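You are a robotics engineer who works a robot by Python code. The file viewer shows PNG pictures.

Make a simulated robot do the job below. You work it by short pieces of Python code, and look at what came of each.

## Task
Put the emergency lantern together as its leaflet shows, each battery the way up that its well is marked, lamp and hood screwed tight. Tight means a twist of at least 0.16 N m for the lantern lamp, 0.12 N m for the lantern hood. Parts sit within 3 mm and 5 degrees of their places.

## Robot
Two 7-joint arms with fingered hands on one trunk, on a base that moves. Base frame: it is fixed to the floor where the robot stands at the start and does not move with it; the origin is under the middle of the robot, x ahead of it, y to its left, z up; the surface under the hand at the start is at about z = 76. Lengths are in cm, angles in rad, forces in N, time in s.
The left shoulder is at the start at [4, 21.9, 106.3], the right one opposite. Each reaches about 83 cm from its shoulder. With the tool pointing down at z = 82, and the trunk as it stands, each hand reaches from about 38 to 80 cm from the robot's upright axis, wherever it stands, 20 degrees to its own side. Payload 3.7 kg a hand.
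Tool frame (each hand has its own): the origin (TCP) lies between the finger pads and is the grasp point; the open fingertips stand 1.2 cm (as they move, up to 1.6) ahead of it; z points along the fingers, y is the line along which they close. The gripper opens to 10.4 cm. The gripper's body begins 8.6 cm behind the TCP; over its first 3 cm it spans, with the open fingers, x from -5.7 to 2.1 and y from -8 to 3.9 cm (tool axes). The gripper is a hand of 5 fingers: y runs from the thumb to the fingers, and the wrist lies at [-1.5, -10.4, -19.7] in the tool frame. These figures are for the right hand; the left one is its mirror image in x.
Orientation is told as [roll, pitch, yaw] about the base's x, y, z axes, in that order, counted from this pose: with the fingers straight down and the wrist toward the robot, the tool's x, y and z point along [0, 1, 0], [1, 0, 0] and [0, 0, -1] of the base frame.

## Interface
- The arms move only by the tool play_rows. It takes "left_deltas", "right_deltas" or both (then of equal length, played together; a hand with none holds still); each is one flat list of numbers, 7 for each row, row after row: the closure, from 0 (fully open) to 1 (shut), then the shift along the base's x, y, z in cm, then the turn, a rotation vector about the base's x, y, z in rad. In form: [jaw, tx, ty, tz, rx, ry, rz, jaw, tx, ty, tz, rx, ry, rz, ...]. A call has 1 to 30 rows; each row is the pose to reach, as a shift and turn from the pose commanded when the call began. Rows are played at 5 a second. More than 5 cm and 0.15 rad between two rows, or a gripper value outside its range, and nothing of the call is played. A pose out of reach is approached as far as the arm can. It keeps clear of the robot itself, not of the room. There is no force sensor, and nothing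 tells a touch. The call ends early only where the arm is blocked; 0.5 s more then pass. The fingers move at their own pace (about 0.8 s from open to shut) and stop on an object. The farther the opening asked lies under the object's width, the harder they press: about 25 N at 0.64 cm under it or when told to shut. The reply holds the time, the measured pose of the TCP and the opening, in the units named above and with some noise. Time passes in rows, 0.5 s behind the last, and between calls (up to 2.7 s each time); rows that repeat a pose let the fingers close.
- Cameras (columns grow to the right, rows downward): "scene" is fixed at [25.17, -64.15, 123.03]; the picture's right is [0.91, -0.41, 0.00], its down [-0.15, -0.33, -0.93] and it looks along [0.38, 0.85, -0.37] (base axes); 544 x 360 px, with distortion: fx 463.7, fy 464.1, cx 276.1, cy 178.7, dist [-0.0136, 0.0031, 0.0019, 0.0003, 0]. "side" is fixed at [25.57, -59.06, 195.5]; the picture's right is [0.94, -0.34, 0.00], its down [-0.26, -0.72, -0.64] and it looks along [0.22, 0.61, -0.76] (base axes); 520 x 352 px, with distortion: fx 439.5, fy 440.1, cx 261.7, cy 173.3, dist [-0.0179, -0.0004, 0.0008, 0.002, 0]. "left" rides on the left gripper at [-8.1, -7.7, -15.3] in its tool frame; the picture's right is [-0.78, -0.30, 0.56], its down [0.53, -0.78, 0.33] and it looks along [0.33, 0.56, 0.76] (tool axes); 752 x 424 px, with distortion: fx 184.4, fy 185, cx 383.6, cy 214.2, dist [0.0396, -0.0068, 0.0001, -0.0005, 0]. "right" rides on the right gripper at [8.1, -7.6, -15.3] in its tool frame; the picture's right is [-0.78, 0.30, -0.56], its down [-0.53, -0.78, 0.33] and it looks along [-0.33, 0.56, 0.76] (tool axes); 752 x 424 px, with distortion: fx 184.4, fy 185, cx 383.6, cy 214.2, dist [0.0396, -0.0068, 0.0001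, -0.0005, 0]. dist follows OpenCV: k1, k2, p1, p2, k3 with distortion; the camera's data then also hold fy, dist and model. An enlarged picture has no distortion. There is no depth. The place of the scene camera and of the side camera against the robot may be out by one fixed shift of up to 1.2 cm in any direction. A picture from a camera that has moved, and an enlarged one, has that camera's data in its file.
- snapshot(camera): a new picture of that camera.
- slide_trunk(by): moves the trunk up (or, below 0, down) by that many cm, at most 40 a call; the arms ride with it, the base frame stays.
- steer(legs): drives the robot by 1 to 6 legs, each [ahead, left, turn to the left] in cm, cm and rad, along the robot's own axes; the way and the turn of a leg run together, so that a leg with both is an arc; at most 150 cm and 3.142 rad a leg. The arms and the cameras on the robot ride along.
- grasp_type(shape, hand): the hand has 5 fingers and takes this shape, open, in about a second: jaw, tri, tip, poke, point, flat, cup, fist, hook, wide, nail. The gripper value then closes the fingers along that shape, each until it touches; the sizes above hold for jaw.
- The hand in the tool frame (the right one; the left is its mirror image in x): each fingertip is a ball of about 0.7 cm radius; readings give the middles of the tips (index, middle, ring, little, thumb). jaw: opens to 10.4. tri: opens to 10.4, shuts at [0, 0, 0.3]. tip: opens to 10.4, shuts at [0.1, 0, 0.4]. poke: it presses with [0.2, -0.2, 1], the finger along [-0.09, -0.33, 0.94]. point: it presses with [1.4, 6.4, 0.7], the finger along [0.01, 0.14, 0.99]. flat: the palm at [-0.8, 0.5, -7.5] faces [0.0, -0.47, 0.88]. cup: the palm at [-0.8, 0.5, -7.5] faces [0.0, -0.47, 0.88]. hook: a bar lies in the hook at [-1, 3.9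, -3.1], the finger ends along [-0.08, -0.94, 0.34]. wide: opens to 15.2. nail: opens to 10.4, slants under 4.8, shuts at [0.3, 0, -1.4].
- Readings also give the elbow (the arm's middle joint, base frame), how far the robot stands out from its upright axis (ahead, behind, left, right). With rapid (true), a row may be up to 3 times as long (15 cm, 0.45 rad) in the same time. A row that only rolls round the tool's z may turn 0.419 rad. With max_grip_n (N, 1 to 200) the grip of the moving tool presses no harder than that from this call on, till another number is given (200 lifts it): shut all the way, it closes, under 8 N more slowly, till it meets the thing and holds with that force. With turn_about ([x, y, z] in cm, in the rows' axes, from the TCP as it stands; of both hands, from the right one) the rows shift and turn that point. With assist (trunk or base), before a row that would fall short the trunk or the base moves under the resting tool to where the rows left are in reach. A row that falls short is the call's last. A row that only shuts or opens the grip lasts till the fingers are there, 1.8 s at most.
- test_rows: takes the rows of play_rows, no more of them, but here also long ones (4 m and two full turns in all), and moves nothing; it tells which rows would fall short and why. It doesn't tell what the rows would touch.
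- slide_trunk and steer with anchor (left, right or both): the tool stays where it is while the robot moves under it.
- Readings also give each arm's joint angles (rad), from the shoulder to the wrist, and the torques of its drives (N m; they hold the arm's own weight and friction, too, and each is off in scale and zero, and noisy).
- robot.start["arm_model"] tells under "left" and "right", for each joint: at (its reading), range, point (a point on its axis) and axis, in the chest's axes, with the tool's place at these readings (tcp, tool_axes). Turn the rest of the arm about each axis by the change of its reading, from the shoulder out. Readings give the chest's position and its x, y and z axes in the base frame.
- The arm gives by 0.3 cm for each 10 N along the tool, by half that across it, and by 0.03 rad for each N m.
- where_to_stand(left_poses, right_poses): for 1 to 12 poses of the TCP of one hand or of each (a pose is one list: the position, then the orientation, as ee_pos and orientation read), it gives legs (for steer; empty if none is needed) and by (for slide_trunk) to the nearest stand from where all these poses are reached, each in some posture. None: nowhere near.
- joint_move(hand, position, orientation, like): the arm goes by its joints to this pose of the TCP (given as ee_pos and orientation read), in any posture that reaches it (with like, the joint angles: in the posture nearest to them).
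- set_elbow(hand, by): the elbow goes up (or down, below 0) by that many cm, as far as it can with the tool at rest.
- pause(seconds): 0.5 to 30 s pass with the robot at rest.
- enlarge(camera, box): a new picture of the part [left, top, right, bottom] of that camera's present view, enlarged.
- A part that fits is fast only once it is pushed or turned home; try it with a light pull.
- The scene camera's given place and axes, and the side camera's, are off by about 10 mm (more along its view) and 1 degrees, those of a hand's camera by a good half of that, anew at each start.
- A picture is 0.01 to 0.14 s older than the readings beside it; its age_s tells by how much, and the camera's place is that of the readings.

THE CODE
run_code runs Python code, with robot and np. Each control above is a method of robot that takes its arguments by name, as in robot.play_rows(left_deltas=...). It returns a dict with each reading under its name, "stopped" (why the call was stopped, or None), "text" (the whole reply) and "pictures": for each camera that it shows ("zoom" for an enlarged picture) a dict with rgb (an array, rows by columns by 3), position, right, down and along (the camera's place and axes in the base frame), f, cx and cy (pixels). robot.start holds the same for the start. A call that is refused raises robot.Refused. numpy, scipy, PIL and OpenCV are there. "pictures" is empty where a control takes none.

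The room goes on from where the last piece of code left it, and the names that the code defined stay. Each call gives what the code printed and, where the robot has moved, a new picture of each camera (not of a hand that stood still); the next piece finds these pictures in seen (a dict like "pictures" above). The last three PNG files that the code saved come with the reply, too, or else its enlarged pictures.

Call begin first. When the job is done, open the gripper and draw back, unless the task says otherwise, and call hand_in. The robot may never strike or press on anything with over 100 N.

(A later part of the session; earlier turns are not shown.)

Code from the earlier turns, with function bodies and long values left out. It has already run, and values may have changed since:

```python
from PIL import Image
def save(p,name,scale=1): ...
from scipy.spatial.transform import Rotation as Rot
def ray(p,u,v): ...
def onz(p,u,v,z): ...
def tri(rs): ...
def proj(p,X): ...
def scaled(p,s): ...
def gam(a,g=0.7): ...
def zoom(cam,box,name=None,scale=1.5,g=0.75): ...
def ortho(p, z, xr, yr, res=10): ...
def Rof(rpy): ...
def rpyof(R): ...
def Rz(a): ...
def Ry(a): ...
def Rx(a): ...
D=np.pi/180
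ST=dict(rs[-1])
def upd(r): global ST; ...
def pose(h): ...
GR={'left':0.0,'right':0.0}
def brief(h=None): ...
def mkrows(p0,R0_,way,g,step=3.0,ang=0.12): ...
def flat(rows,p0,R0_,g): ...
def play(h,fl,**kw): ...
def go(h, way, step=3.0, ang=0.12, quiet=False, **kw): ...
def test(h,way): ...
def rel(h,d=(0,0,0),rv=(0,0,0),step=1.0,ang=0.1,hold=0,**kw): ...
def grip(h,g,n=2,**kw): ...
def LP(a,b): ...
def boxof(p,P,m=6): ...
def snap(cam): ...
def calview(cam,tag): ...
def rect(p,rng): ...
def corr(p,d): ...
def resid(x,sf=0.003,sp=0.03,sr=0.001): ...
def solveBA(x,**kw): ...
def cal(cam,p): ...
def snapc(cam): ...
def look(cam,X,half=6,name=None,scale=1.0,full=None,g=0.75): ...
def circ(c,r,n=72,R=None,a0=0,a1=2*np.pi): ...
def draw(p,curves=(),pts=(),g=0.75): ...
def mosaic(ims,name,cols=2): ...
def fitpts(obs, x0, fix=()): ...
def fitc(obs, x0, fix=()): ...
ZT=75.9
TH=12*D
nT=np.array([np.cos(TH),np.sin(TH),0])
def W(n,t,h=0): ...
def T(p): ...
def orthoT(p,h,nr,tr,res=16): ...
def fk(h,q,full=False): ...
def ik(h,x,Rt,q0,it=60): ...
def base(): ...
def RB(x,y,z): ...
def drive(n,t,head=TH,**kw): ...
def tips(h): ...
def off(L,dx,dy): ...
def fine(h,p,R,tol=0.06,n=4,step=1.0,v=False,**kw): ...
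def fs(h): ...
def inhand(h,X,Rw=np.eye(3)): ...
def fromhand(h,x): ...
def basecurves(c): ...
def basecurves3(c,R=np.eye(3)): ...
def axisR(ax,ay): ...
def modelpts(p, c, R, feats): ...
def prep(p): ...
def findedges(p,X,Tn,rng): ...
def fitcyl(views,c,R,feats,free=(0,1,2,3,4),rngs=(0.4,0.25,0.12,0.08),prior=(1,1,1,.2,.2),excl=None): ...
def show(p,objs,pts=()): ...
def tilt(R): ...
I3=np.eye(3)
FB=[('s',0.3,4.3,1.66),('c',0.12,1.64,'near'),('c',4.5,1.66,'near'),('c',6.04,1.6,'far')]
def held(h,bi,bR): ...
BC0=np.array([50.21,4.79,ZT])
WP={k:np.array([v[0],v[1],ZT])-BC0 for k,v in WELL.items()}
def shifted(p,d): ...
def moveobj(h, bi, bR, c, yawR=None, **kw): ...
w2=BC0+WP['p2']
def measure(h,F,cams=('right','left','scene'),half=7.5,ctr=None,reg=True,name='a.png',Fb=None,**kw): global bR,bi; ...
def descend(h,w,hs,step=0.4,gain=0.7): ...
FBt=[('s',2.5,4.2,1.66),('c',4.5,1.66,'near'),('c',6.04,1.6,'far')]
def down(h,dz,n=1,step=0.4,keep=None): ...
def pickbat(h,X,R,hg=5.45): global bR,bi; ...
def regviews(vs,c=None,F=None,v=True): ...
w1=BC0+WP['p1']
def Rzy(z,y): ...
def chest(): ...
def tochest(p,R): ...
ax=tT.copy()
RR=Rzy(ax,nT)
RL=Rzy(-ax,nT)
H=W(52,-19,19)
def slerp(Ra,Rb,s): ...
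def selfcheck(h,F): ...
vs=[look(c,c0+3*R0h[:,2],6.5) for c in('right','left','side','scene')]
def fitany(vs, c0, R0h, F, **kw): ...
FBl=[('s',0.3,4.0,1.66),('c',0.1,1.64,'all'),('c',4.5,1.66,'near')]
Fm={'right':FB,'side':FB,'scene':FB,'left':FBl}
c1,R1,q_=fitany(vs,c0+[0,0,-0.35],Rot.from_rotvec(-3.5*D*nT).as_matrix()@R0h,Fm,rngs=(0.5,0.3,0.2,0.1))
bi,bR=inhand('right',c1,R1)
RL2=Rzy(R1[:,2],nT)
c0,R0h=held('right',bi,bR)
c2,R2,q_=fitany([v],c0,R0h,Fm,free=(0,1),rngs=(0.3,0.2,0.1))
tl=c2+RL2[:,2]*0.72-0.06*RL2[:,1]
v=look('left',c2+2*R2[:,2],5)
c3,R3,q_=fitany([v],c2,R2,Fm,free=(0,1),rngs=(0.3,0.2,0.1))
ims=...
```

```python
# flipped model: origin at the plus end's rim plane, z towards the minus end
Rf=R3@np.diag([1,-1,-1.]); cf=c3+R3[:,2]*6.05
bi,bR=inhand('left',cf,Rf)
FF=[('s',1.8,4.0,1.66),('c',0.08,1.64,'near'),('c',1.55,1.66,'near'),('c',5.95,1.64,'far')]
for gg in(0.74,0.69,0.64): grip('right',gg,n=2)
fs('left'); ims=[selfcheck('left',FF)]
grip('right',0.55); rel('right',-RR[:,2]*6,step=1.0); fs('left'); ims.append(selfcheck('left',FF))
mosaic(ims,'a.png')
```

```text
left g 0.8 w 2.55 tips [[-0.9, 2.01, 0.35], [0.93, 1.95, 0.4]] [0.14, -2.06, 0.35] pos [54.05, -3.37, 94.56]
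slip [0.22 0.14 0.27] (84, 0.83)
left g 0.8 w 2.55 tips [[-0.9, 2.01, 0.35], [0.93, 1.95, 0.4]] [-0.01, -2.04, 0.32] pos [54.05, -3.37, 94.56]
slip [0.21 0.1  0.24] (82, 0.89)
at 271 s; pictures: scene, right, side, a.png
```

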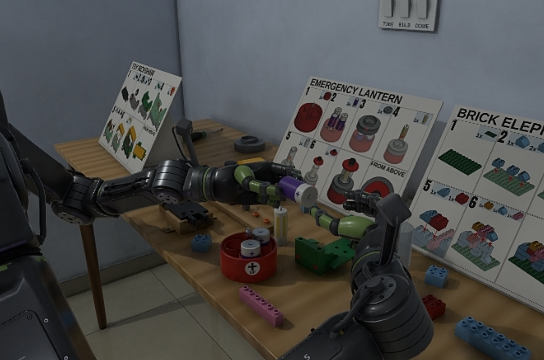

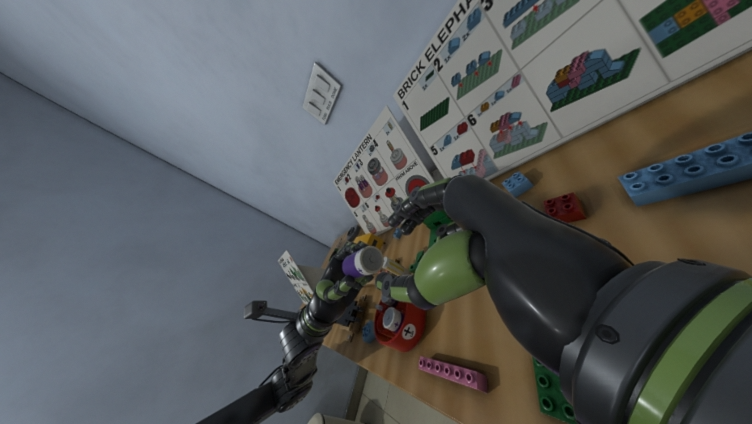

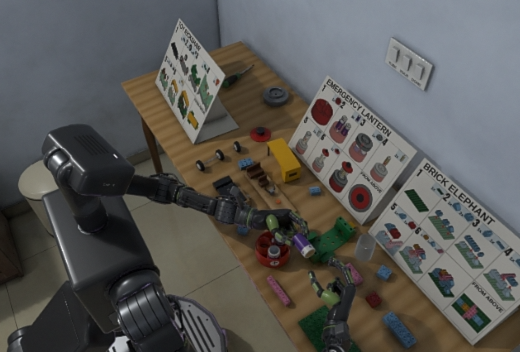

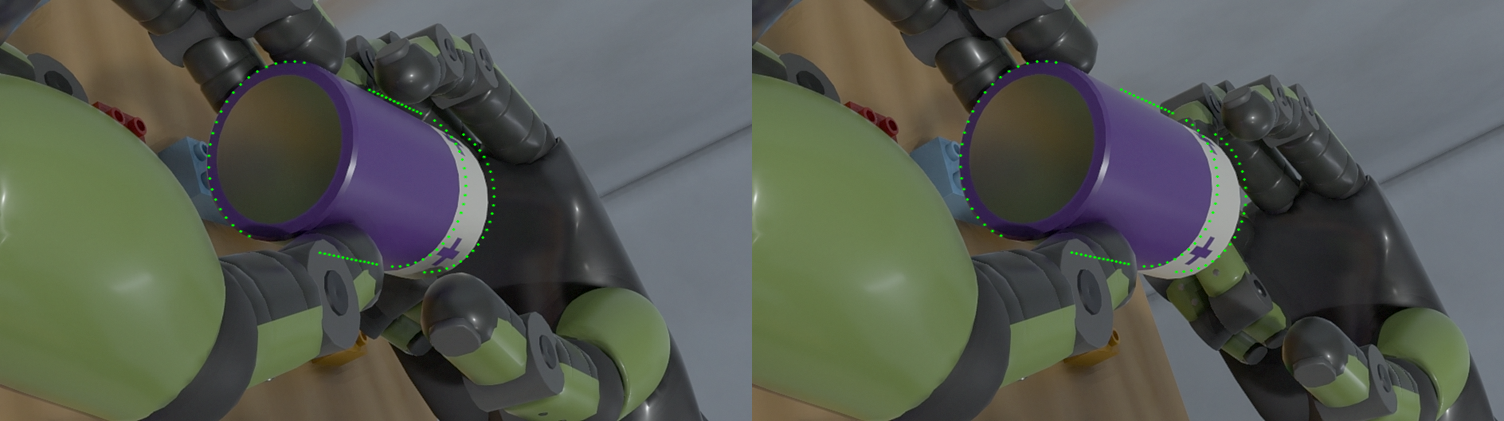

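```python
go('right',[(W(50,-34,20),RR)])
Rm_=Rof([0,0,40*D]); wm_=BC0+WP['m']; pl_,Rl_=pose('left')
way=[(pl_+[0,0,1],slerp(Rl_,Rof([0,0,TH]),0.5)),(pl_+[-1,3,1],Rof([0,0,TH])),moveobj('left',bi,bR,wm_+[-0.2,0.2,10],Rm_)]
print(test('left',way).split('\n')[0])
go('left',way[:2],step=1.5,ang=0.08); fs('left'); im=selfcheck('left',FF); Image.fromarray(im).save('b.png')
go('left',way[2:],step=1.5,ang=0.08)
c0,_=held('left',bi,bR)
c1,R1=measure('left',FF,cams=('left','right','scene','side'),ctr=c0+[0,0,3],half=6,reg=False); print(c1-wm_)
```

```text
right pos [55.9, -22.82, 95.78] rpy [90.2  0.  12. ] w 4.6 q [ 0.11  0.79  0.47  1.52 -0.99  1.33 -2.75] elb [22.47, -37.69, 85.09]
every row is in reach
left pos [53.05, -0.15, 95.51] rpy [-0.1  0.3 11.8] w 2.46 q [ 1.82 -0.1  -1.53  1.5   1.17 -1.61  1.58] elb [35.34, 28.1, 114.11]
left g 0.8 w 2.46 tips [[-0.9, 2.01, 0.35], [0.81, 2.01, 0.39]] [0.03, -2.03, 0.34] pos [53.05, -0.15, 95.51]
slip [-0.1  -0.02 -0.05] (92, 0.95)
left pos [47.97, 7.03, 91.16] rpy [ 0.1 -0.5 39.8] w 2.46 q [ 1.82 -0.02 -1.65  1.74  1.28 -1.84  2.18] elb [34.98, 30.68, 113.88]
pred [47.97  6.94 85.89] fit [47.96  6.9  85.57] tilt [0.2 2.6] (357, 0.81)
[-0.23  0.14  9.67]
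at 279 s; pictures: scene, right, left, side, b.png, a.png
```

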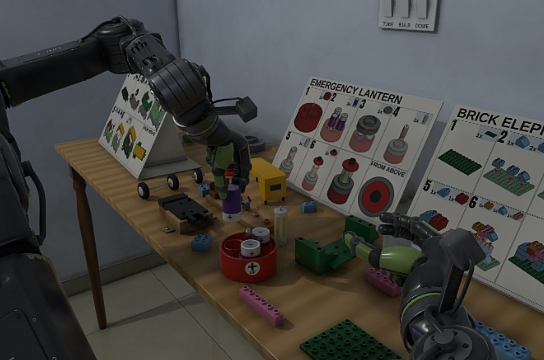

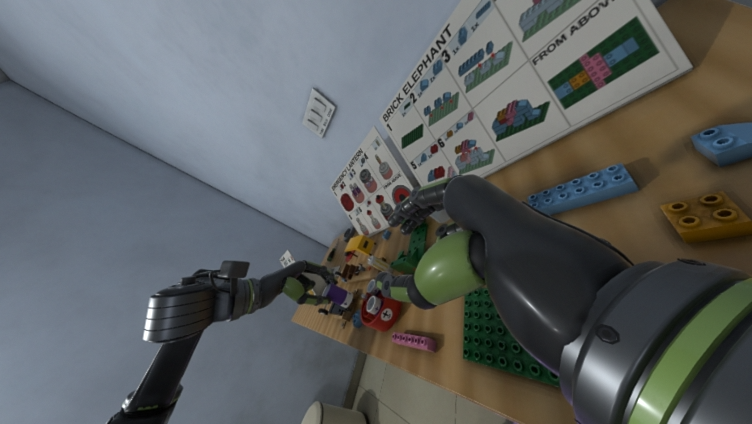

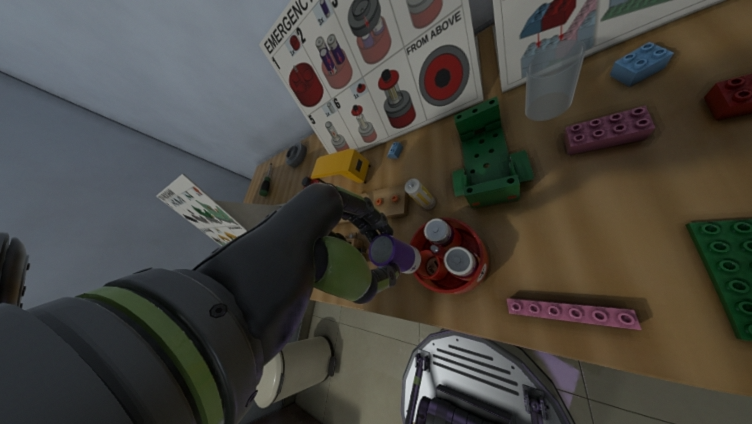

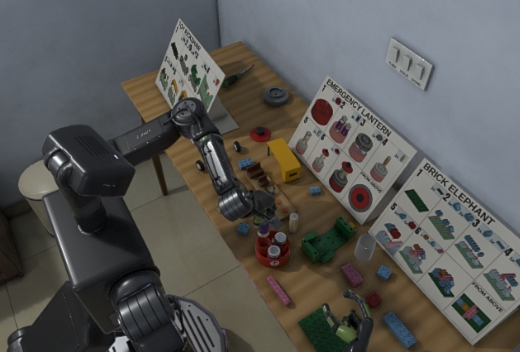

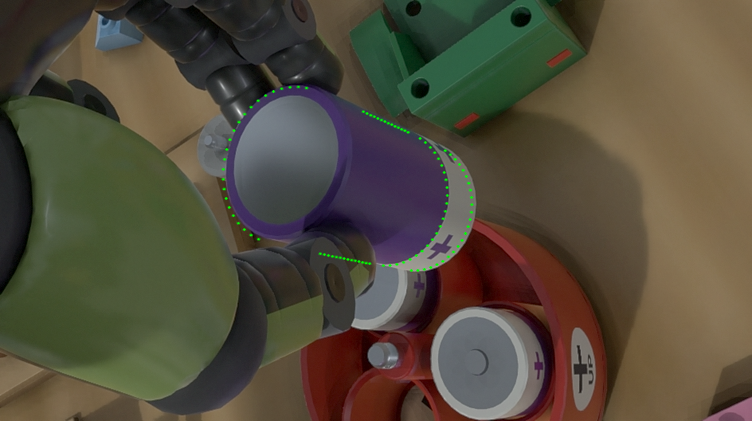

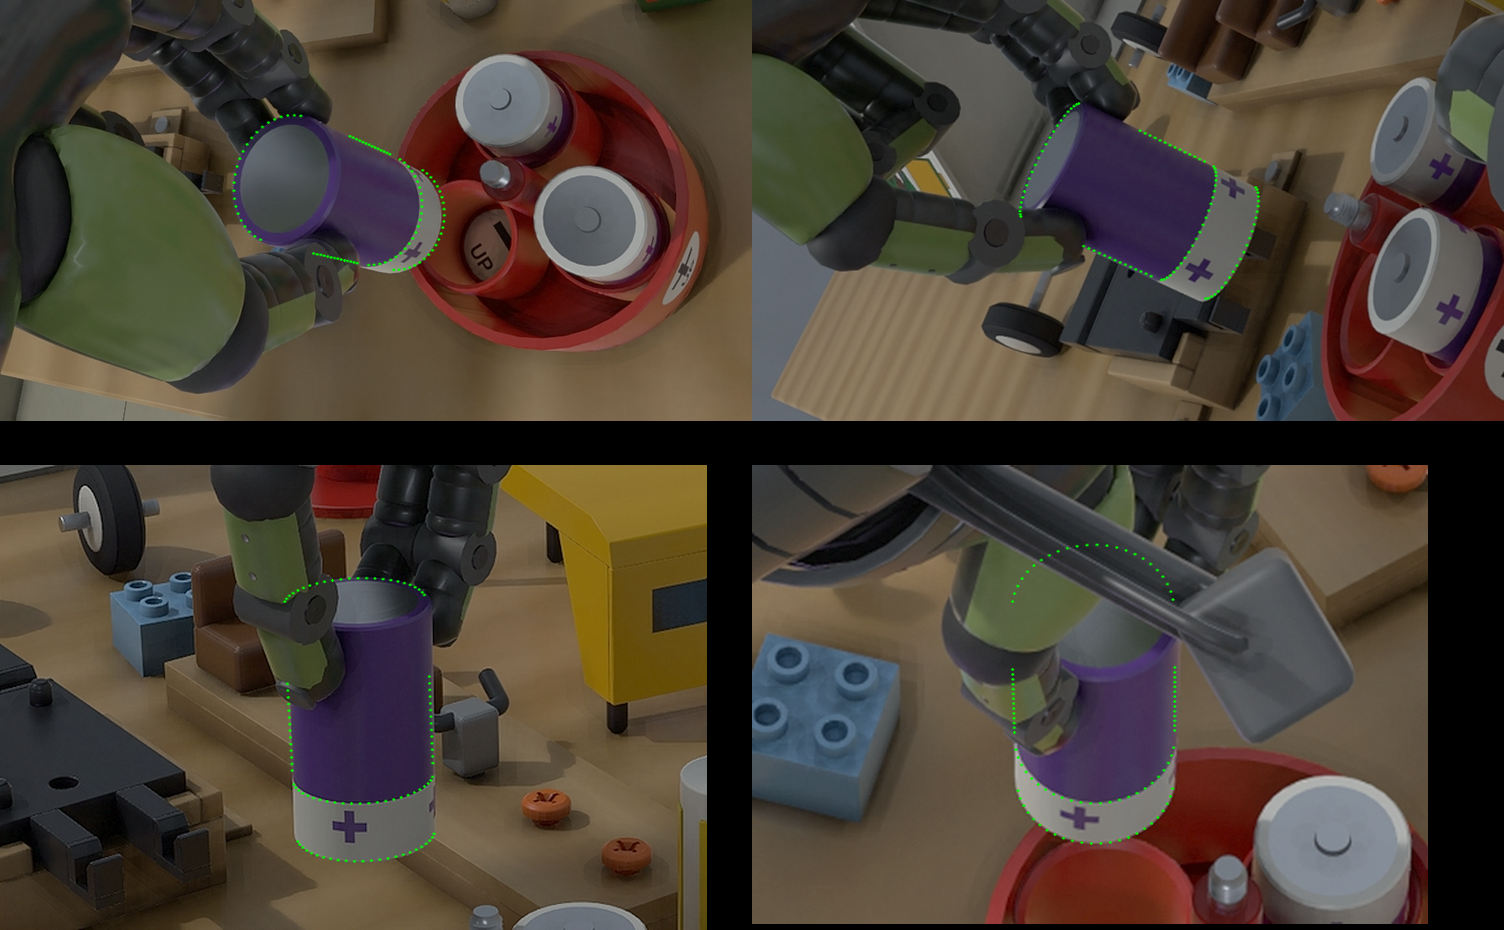

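```python
fine('left',*moveobj('left',bi,bR,wm_+[-0.02,0.05,7.5]),n=1)
fine('left',*moveobj('left',bi,bR,wm_+[0.05,0.05,5.4]),n=3)
c1,R1=measure('left',FF,cams=('left','right','scene','side')); print('off',c1-wm_); brief('left')
```

```text
reg left [-0.08  0.15  0.  ] (205, 0.71)
  reg right [-0.11  0.27  0.  ] (175, 0.62)
  reg scene [0.04 0.19 0.  ] (195, 0.82)
  reg side [0.04 0.12 0.  ] (210, 0.77)
pred [48.21  6.83 81.26] fit [48.19  6.63 81.28] tilt [0.8 1.2] (359, 0.91)
off [-0.   -0.14  5.38]
left pos [48.21, 6.7, 86.85] rpy [ 2.  -2.2 40.1] w 2.45 q [ 1.73 -0.07 -1.72  1.7   1.19 -1.84  2.21] elb [36.11, 29.08, 111.17]
at 284 s; pictures: scene, left, side, a.png
```

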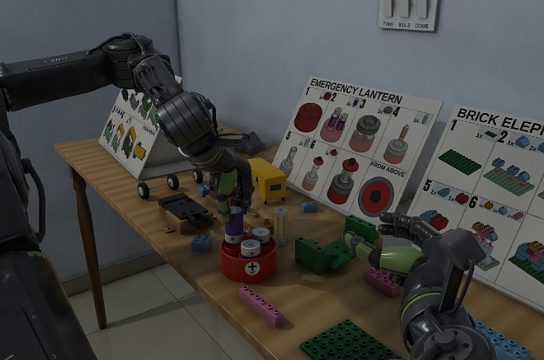

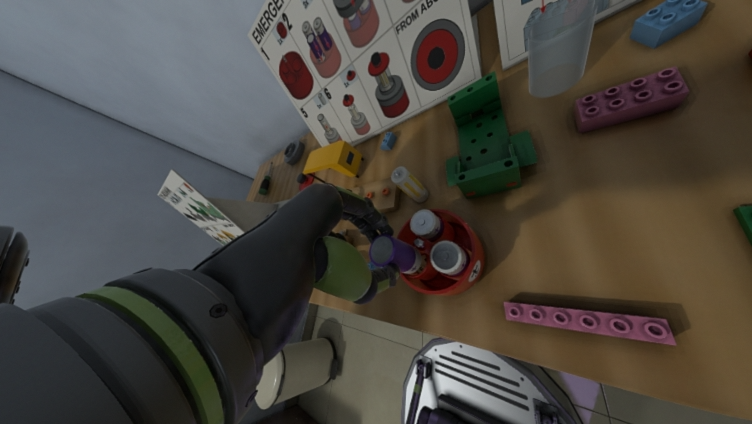

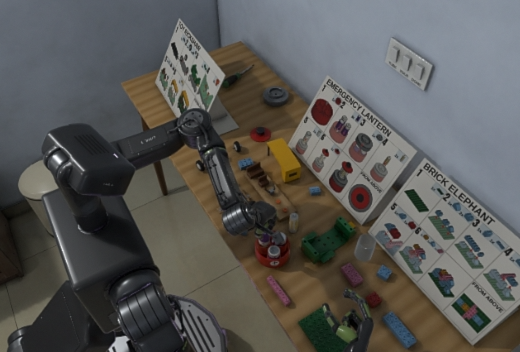

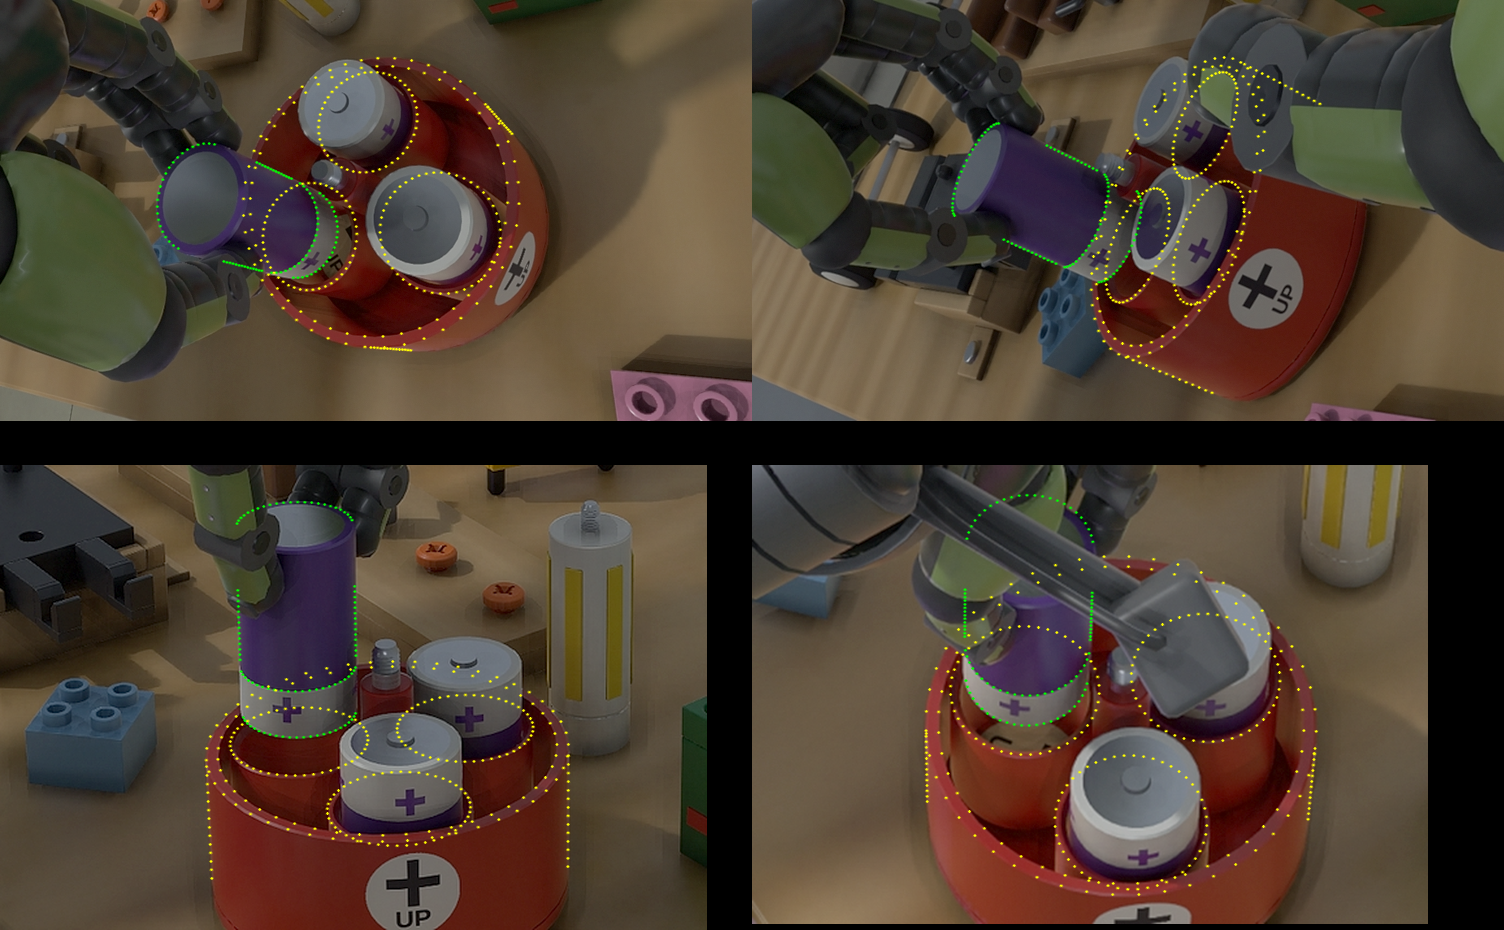

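```python
descend('left',wm_,[4.8,4.2,3.3],gain=0.6)
FFt=[('s',2.5,4.3,1.66),('c',5.95,1.64,'all')]
c1,R1=measure('left',FFt,cams=('left','right','scene','side')); print('off',c1-wm_); fs('left')
```

```text
h 4.8 obj off [ 0.12 -0.05  4.84] tq [14.03  1.05  9.12 -0.01 -0.9  -0.46  0.07] w 2.45
  h 4.2 obj off [-0.09  0.02  4.49] tq [13.56  0.77  9.01  0.01 -0.88 -0.44  0.01] w 2.45
  h 3.3 obj off [-0.12 -0.05  3.13] tq [14.44 -0.14  9.51 -0.06 -0.75 -0.54  0.01] w 2.49
  reg left [-0.03  0.1   0.  ] (211, 0.69)
  reg right [-0.1   0.26  0.  ] (176, 0.57)
  reg scene [0.04 0.23 0.  ] (196, 0.72)
  reg side [0.04 0.13 0.  ] (202, 0.77)
pred [48.07  6.71 79.03] fit [48.28  6.44 78.96] tilt [-1.8  3.2] (221, 0.71)
off [ 0.09 -0.33  3.06]
left g 0.8 w 2.49 tips [[-0.88, 1.9, 0.43], [0.79, 2.08, 0.38]] [-0.01, -2.1, 0.39] pos [48.01, 6.68, 84.6]
at 287 s; pictures: scene, left, side, a.png
```

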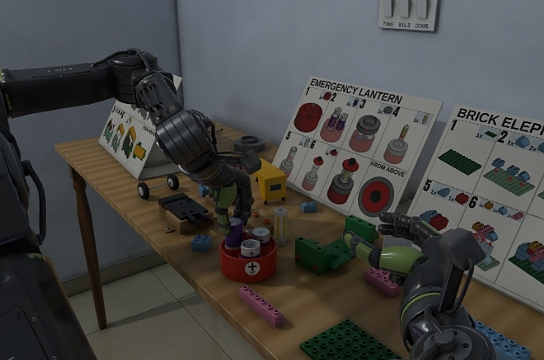

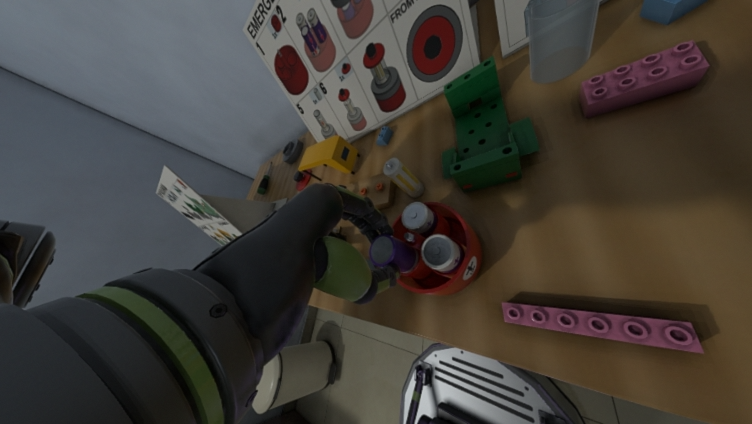

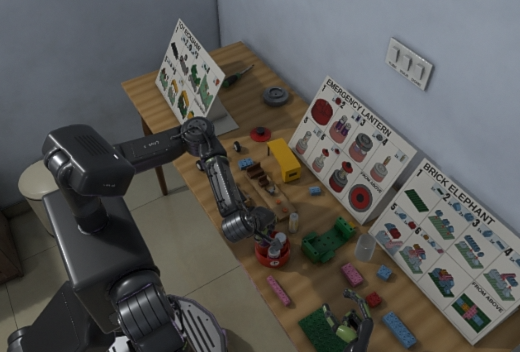

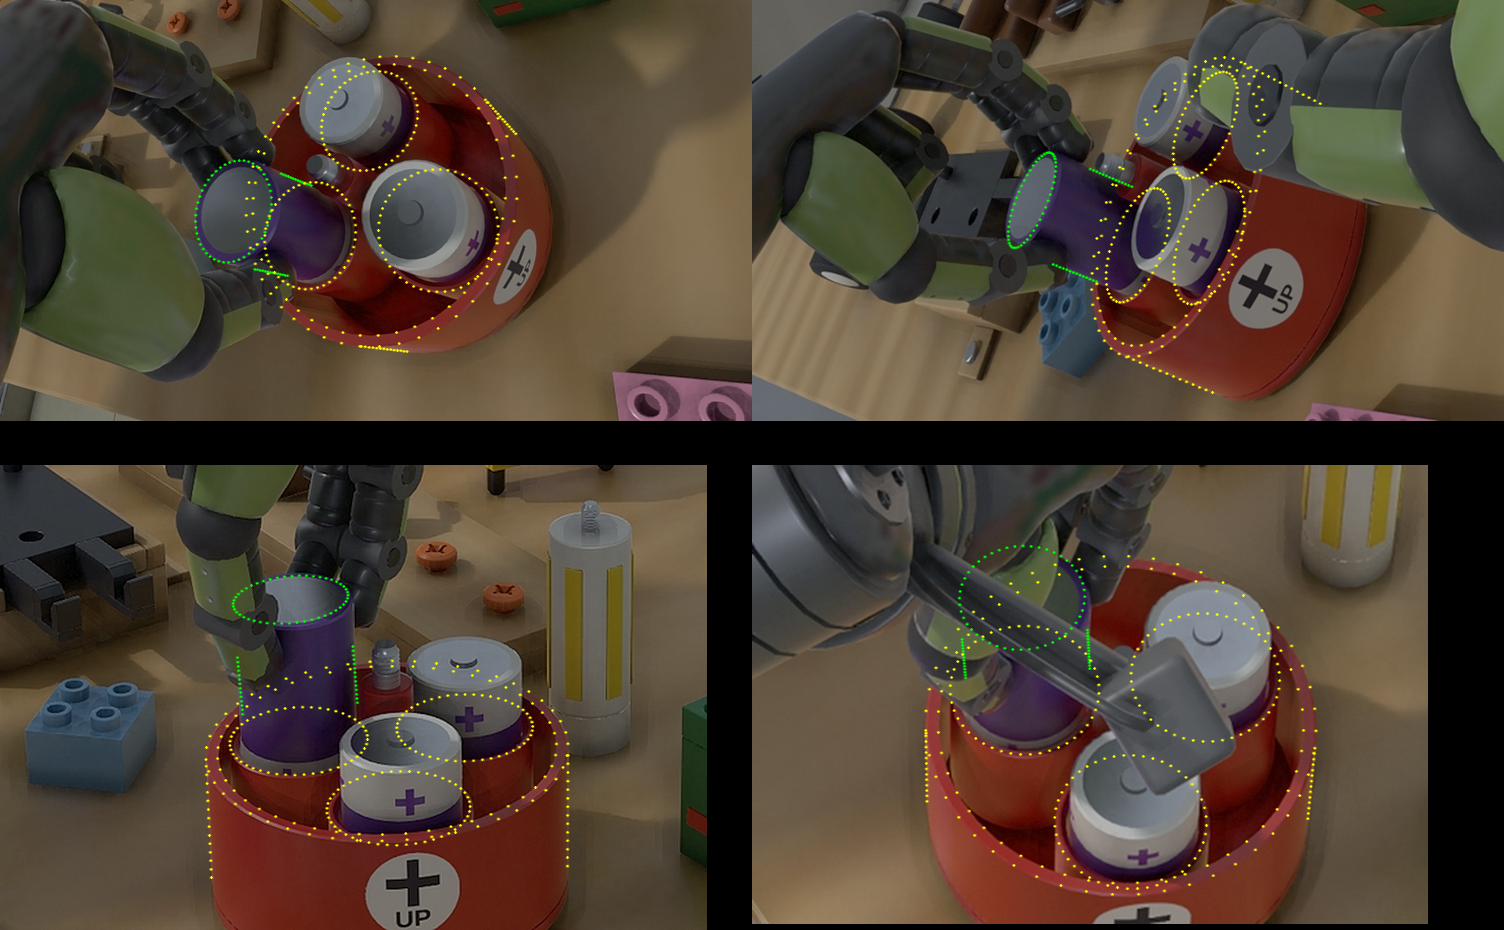

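```python
rel('left',(0.1,0.03,-0.7),step=0.4,hold=1); down('left',1.5,2)
for gg in(0.74,0.69,0.63): grip('left',gg,n=1)
rel('left',(0,0,6),step=1.2)
go('left',[(W(50,10,22),Rof([0,0,TH]))])
vs=[look(c,BC0+[0,0,5],6.5,scale=1.3 if c in('scene','side') else 1) for c in('left','right','scene','side')]
vs=regviews(vs)
objs=[]
for w,F in((wm_,[('s',3.8,5.6,1.66),('c',5.95,1.64,'far')]),(w1,FBt[1:]),(w2,FBt[1:])):
    c1,R1,q_=fitcyl(vs,w+[0,0,0.65],I3,F,free=(0,1,2)); print(c1-w,q_); objs.append((c1,R1,F))
mosaic([show(v,objs) for v in vs],'a.png')
```

```text
z [48.22  6.76  7.22] tq [14.71 -0.24  9.72  0.47 -0.71 -0.66  0.02] w 2.47
  z [48.15  6.8   6.64] tq [13.82  0.5   9.07  0.43 -0.89 -0.54  0.01] w 2.47
left pos [46.83, 20.02, 97.8] rpy [ 0.  -0.1 11.6] w 3.82 q [ 1.93  0.58 -1.56  2.09  1.29 -1.56  1.51] elb [26.75, 47.23, 116.23]
  reg left [0.12 0.15 0.  ] (225, 0.76)
  reg right [0.   0.32 0.  ] (172, 0.62)
  reg scene [0.14 0.26 0.  ] (187, 0.78)
  reg side [0.12 0.14 0.  ] (213, 0.89)
[0.02 0.06 0.73] (202, 0.86)
[ 0.03 -0.01  0.51] (165, 0.79)
[-0.01 -0.09  0.52] (167, 0.83)
at 295 s; pictures: scene, left, side, a.png
```

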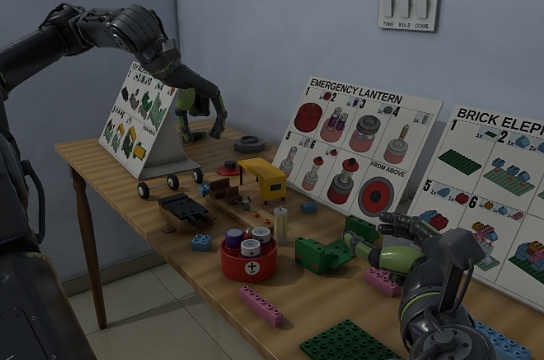

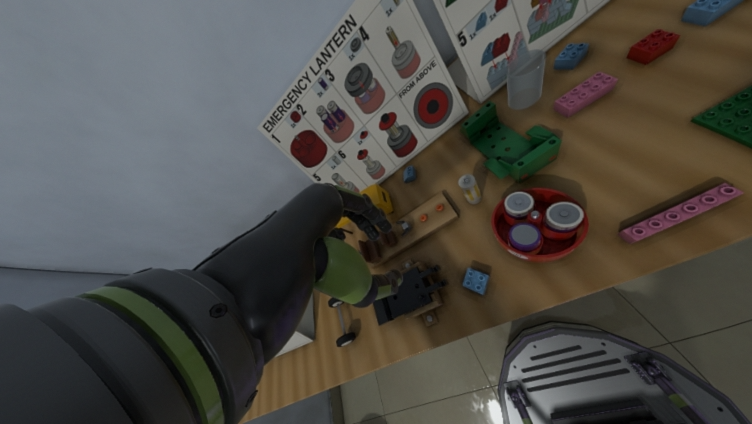

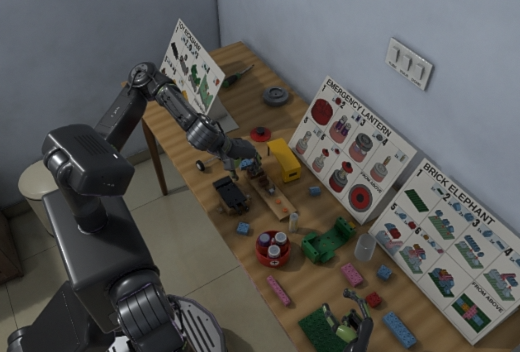

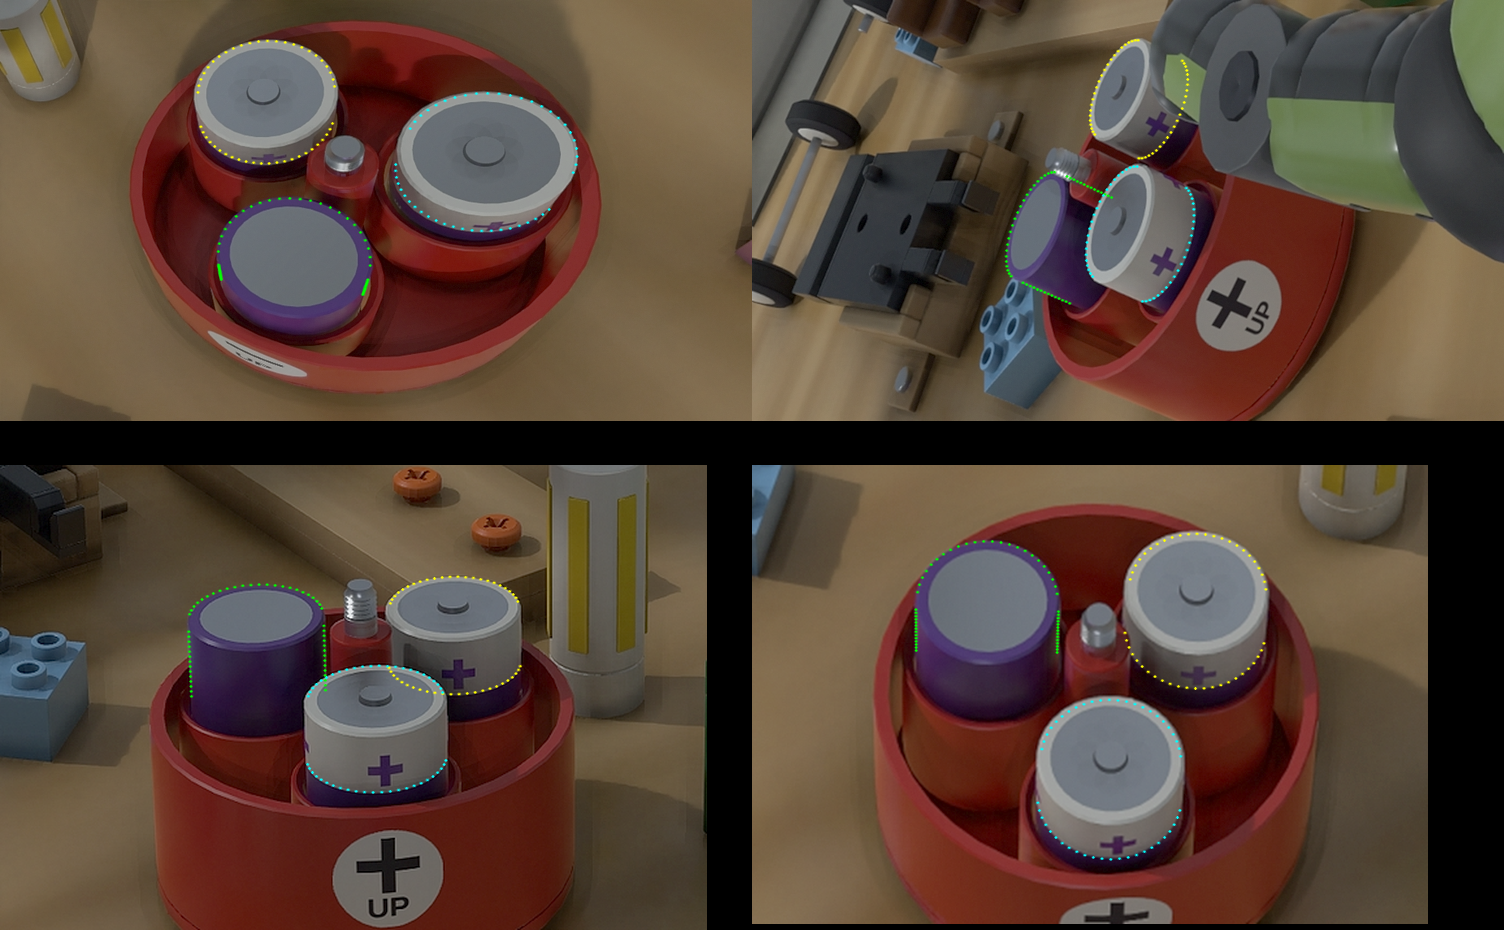

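```python
BC0=np.array([50.33,4.96,ZT])
way=[(W(48,-26,27),RR),(W(47,-20,28),Rof([0,0,TH]))]
print(test('right',way).split('\n')[0]); print(test('left',[(RB(33,28,116),Rof([0,0,TH-0.3]))]).split('\n')[0])
go('left',[(RB(33,28,116),Rof([0,0,TH-0.3]))])
go('right',way)
```

```text
every row is in reach
every row is in reach
left pos [31.23, 39.22, 116.1] rpy [ 0.  -0.1 -5. ] w 3.82 q [ 2.27  1.22 -1.21  1.98  1.9  -1.82  0.6 ] elb [7.84, 56.96, 114.93]
right pos [50.08, -9.96, 104.0] rpy [-0.3  0.5 11.9] w 4.6 q [ 1.47  0.97 -0.76  2.19 -1.81  1.93 -2.13] elb [37.79, -37.1, 106.67]
at 303 s; pictures: scene, right, left, side
```

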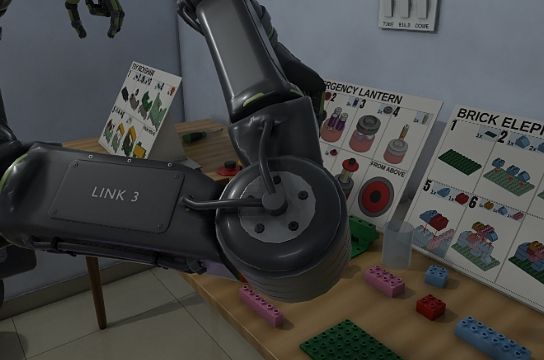

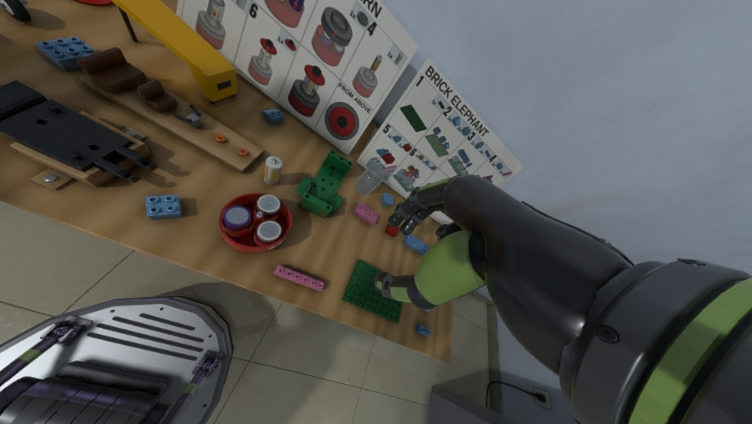

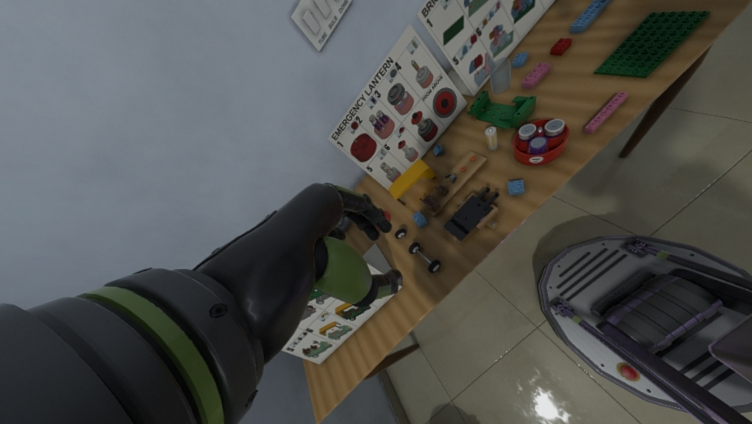

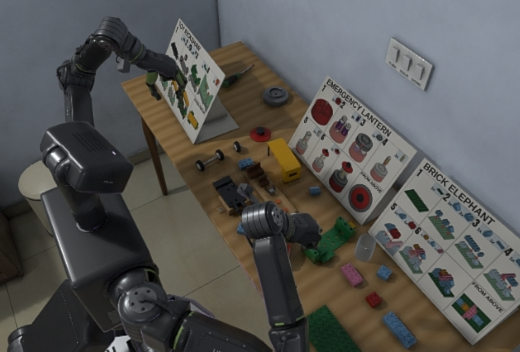

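```python
upd(robot.set_elbow(hand='right',by=10)); go('right',[(RB(42,-25,109),Rof([0,0,TH]))])
drive(13,49,TH+15*D); drive(23,50.5,TH+15*D); brief()
CV=np.array([76.45,72.82,ZT]); 
for yaw in(15,25,35):
    Rc=Rof([0,0,yaw*D]); print(yaw,test('right',[(W(80,44,28),Rc),(CV+[0,0,16],Rc),(CV+[0,0,1.8],Rc)]).split('\n')[0])
```

```text
right pos [51.29, -11.1, 108.91] rpy [ 0.3  0.1 11.9] w 4.6 q [ 2.25  1.1  -1.58  2.05 -1.54  1.58 -2.19] elb [31.9, -40.09, 117.04]
drive None [ 3.12 49.6   0.46] [13.36 47.87] [48.3, 39.6, 58.4, 55.8]
drive None [12.2  54.44  0.46] [23.25 50.71] [48.5, 39.5, 58.4, 55.7]
left pos [28.64, 94.49, 116.1] rpy [-0.1  0.2  9.7] w 3.82 q [ 2.25  1.23 -1.21  2.    1.9  -1.81  0.61] elb [0.95, 106.16, 115.06]
right pos [60.72, 50.79, 108.67] rpy [ 0.2  0.2 26.3] w 4.6 q [ 2.25  1.09 -1.58  2.05 -1.55  1.58 -2.18] elb [49.14, 17.88, 117.03]
15 every row is in reach
25 every row is in reach
35 every row is in reach
at 311 s; pictures: scene, right, left, side
```

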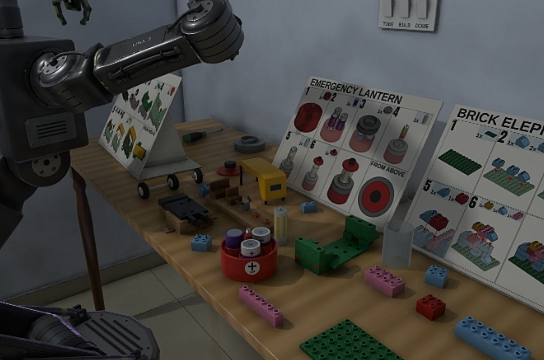

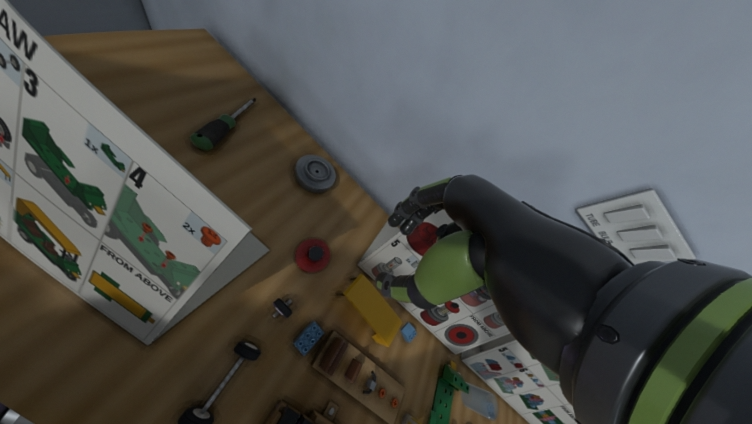

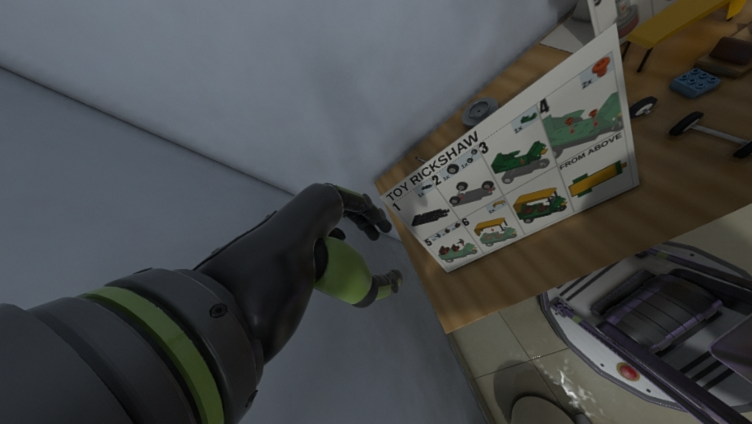

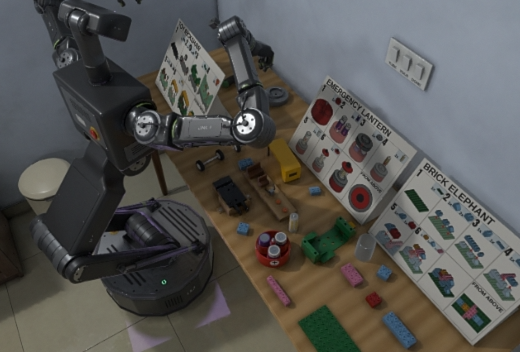

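```python
def armpts(h,q):
    c,A=chest(); x,R,Pj,Aj=fk(h,q,True); return (c+(A@Pj.T).T),c+A@x
def clear(h,q):
    Pj,x=armpts(h,q); seg=np.vstack([np.linspace(Pj[1],Pj[3],20),np.linspace(Pj[3],Pj[5],20),np.linspace(Pj[5],Pj[6],5)])
    leaf=np.vstack([np.linspace(W(64,48,27),W(49,48,0),20),np.linspace(W(64,48,27),W(64,90,27),30)])
    return np.linalg.norm(seg[:,None]-leaf[None],axis=2).min()
for yaw in(15,25):
  for hh in(16,2):
    q,ok=ik('right',*tochest(CV+[0,0,hh],Rof([0,0,yaw*D])),ST['right_joint angles']); print(yaw,hh,ok,q,clear('right',q),T(armpts('right',q)[0][3]))
Rc=Rof([0,0,20*D]); grip('right',0.3)
go('right',[(W(81,44,30),Rc),(CV+[-1,0,20],Rc),(CV+[-1,0,13],Rc)],step=2); print(clear('right',np.array(ST['right_joint angles'])))
qa=look('right',CV+[0,0,2],7,scale=1.5); qb=look('scene',CV+[0,0,2],7,scale=1.8)
Image.fromarray(gam(qa['rgb'])).save('a.png'); Image.fromarray(gam(qb['rgb'])).save('b.png')
```

```text
15 16 True [ 1.79  0.36 -1.8   1.21 -1.91  1.2  -2.  ] 13.843077447622663 [63.77 28.6  37.04]
15 2 True [ 1.56  0.34 -1.88  1.17 -2.11  1.01 -1.84] 10.367061562233284 [64.38 29.56 29.93]
25 16 True [ 1.78  0.41 -1.78  1.23 -1.87  1.11 -2.19] 14.591900071809976 [63.73 27.18 36.66]
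25 2 True [ 1.56  0.38 -1.87  1.19 -2.07  0.9  -2.03] 11.513205393307238 [64.31 28.13 29.83]
right pos [75.59, 72.98, 88.85] rpy [ 0.   0.1 20.2] w 7.35 q [ 1.74  0.41 -1.79  1.28 -1.96  1.13 -2.02] elb [56.62, 40.3, 111.31]
12.515482858270722
at 317 s; pictures: scene, right, side, a.png, b.png
```

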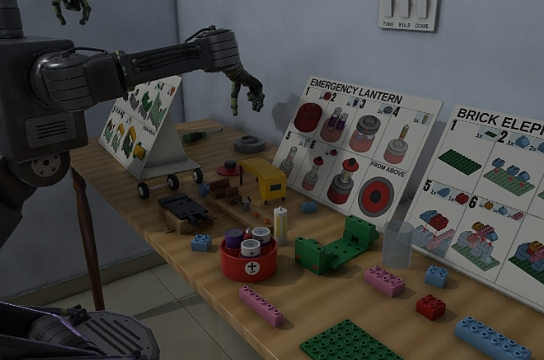

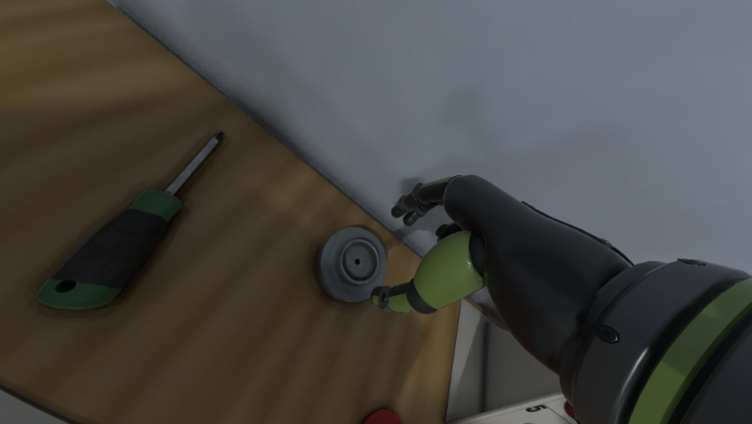

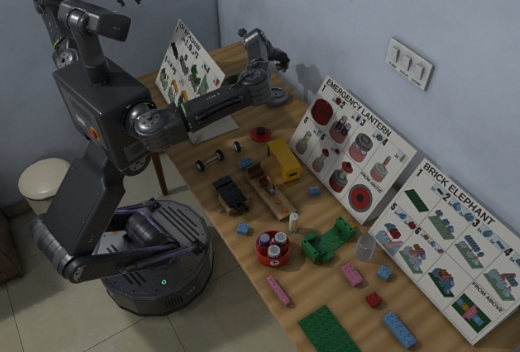

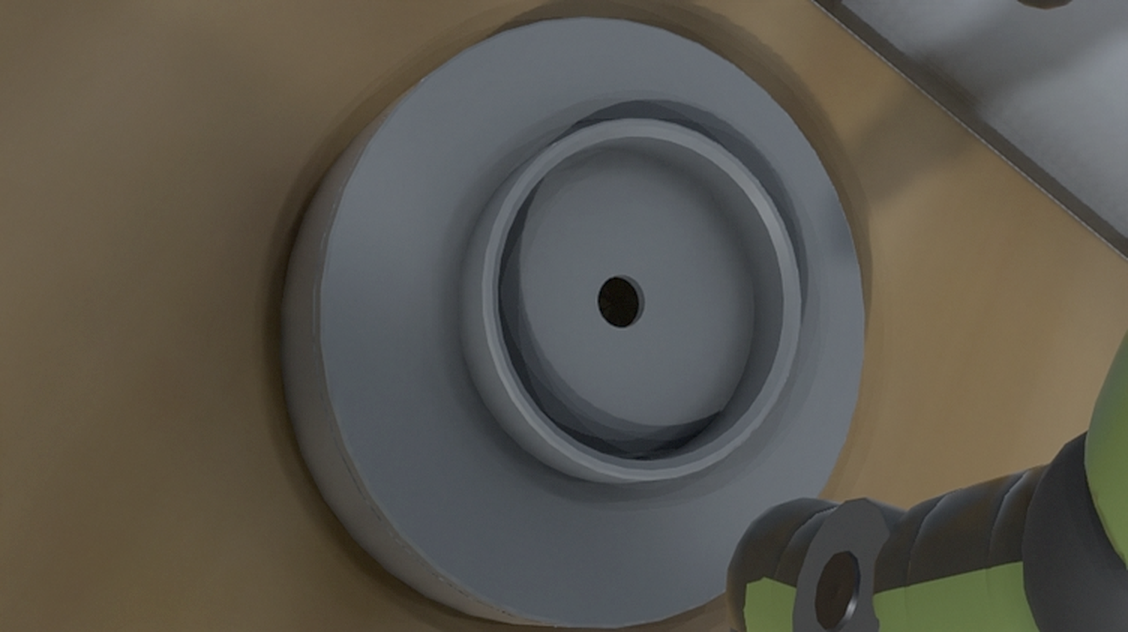

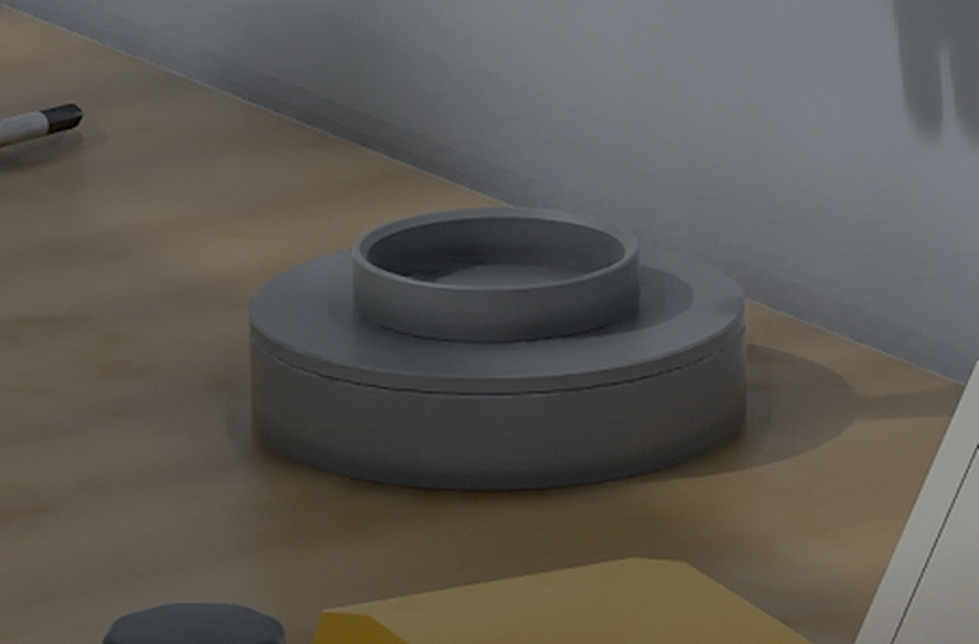

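```python
FCV=[('c',2.45,5.2,'all'),('c',3.62,3.0,'all'),('c',2.45,0.44,'all'),('s',0.3,2.2,5.2),('c',0.03,5.2,'near')]
cv,_,q_=fitcyl([qa],CV,I3,FCV,free=(0,1)); print(cv,q_,T(cv)); print(fitcyl([qa,qb],CV,I3,FCV,free=(0,1,2)))
print('wall',T(onz(qa,815,0,ZT)),T(onz(qa,1128,278,ZT)))
Rc=Rof([0,0,TH]); go('right',[(W(84,54,14),Rc)])
upd(robot.grasp_type(shape='wide',hand='right')); GR['right']=0
for gg in(0.15,0.22,0.28,0.33,0.38):
    grip('right',gg,n=2); print(gg,ST['right_gripper_width'],ST['right_fingertips'])
grip('right',0.22,n=2)
p_,R_=pose('right')
mosaic([show(qa,[(cv,I3,FCV)])[::2,::2],draw(look('scene',p_+[0,0,2],10),[],tips('right'))],'a.png')
```

```text
[76.52 72.54 75.9 ] (167, 0.67) [89.93 55.05  0.  ]
(array([76.47, 72.58, 76.13]), array([[1., 0., 0.],
       [0., 1., 0.],
       [0., 0., 1.]]), (261, 0.85))
wall [99.38 53.78  0.  ] [99.08 43.21  0.  ]
right pos [71.01, 70.34, 89.87] rpy [ 0.1 -0.2 12. ] w 7.35 q [ 1.79  0.48 -1.81  1.54 -2.01  1.29 -1.73] elb [57.07, 37.65, 113.02]
0.15 12.96 [[0.63, 7.08, -0.5], [-1.09, 7.16, -0.37], [-2.74, 7.16, -0.68], [-4.34, 6.93, -2.91], [-0.01, -7.24, -0.63]]
0.22 11.86 [[0.57, 6.56, -0.19], [-1.06, 6.69, -0.01], [-2.74, 6.73, -0.46], [-4.23, 6.37, -2.39], [-0.09, -6.69, -0.15]]
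0.28 10.93 [[0.66, 6.08, 0.22], [-1.15, 6.25, 0.23], [-2.76, 6.28, -0.11], [-4.28, 6.03, -2.07], [-0.06, -6.18, 0.02]]
0.33 9.89 [[0.58, 5.57, 0.45], [-1.08, 5.74, 0.39], [-2.68, 5.93, 0.03], [-4.25, 5.71, -1.89], [0.0, -5.91, 0.23]]
0.38 9.45 [[0.61, 4.78, 0.59], [-1.09, 5.29, 0.4], [-2.64, 5.53, 0.07], [-4.35, 5.37, -1.71], [0.0, -4.59, 0.5]]
at 326 s; pictures: scene, right, side, a.png
```

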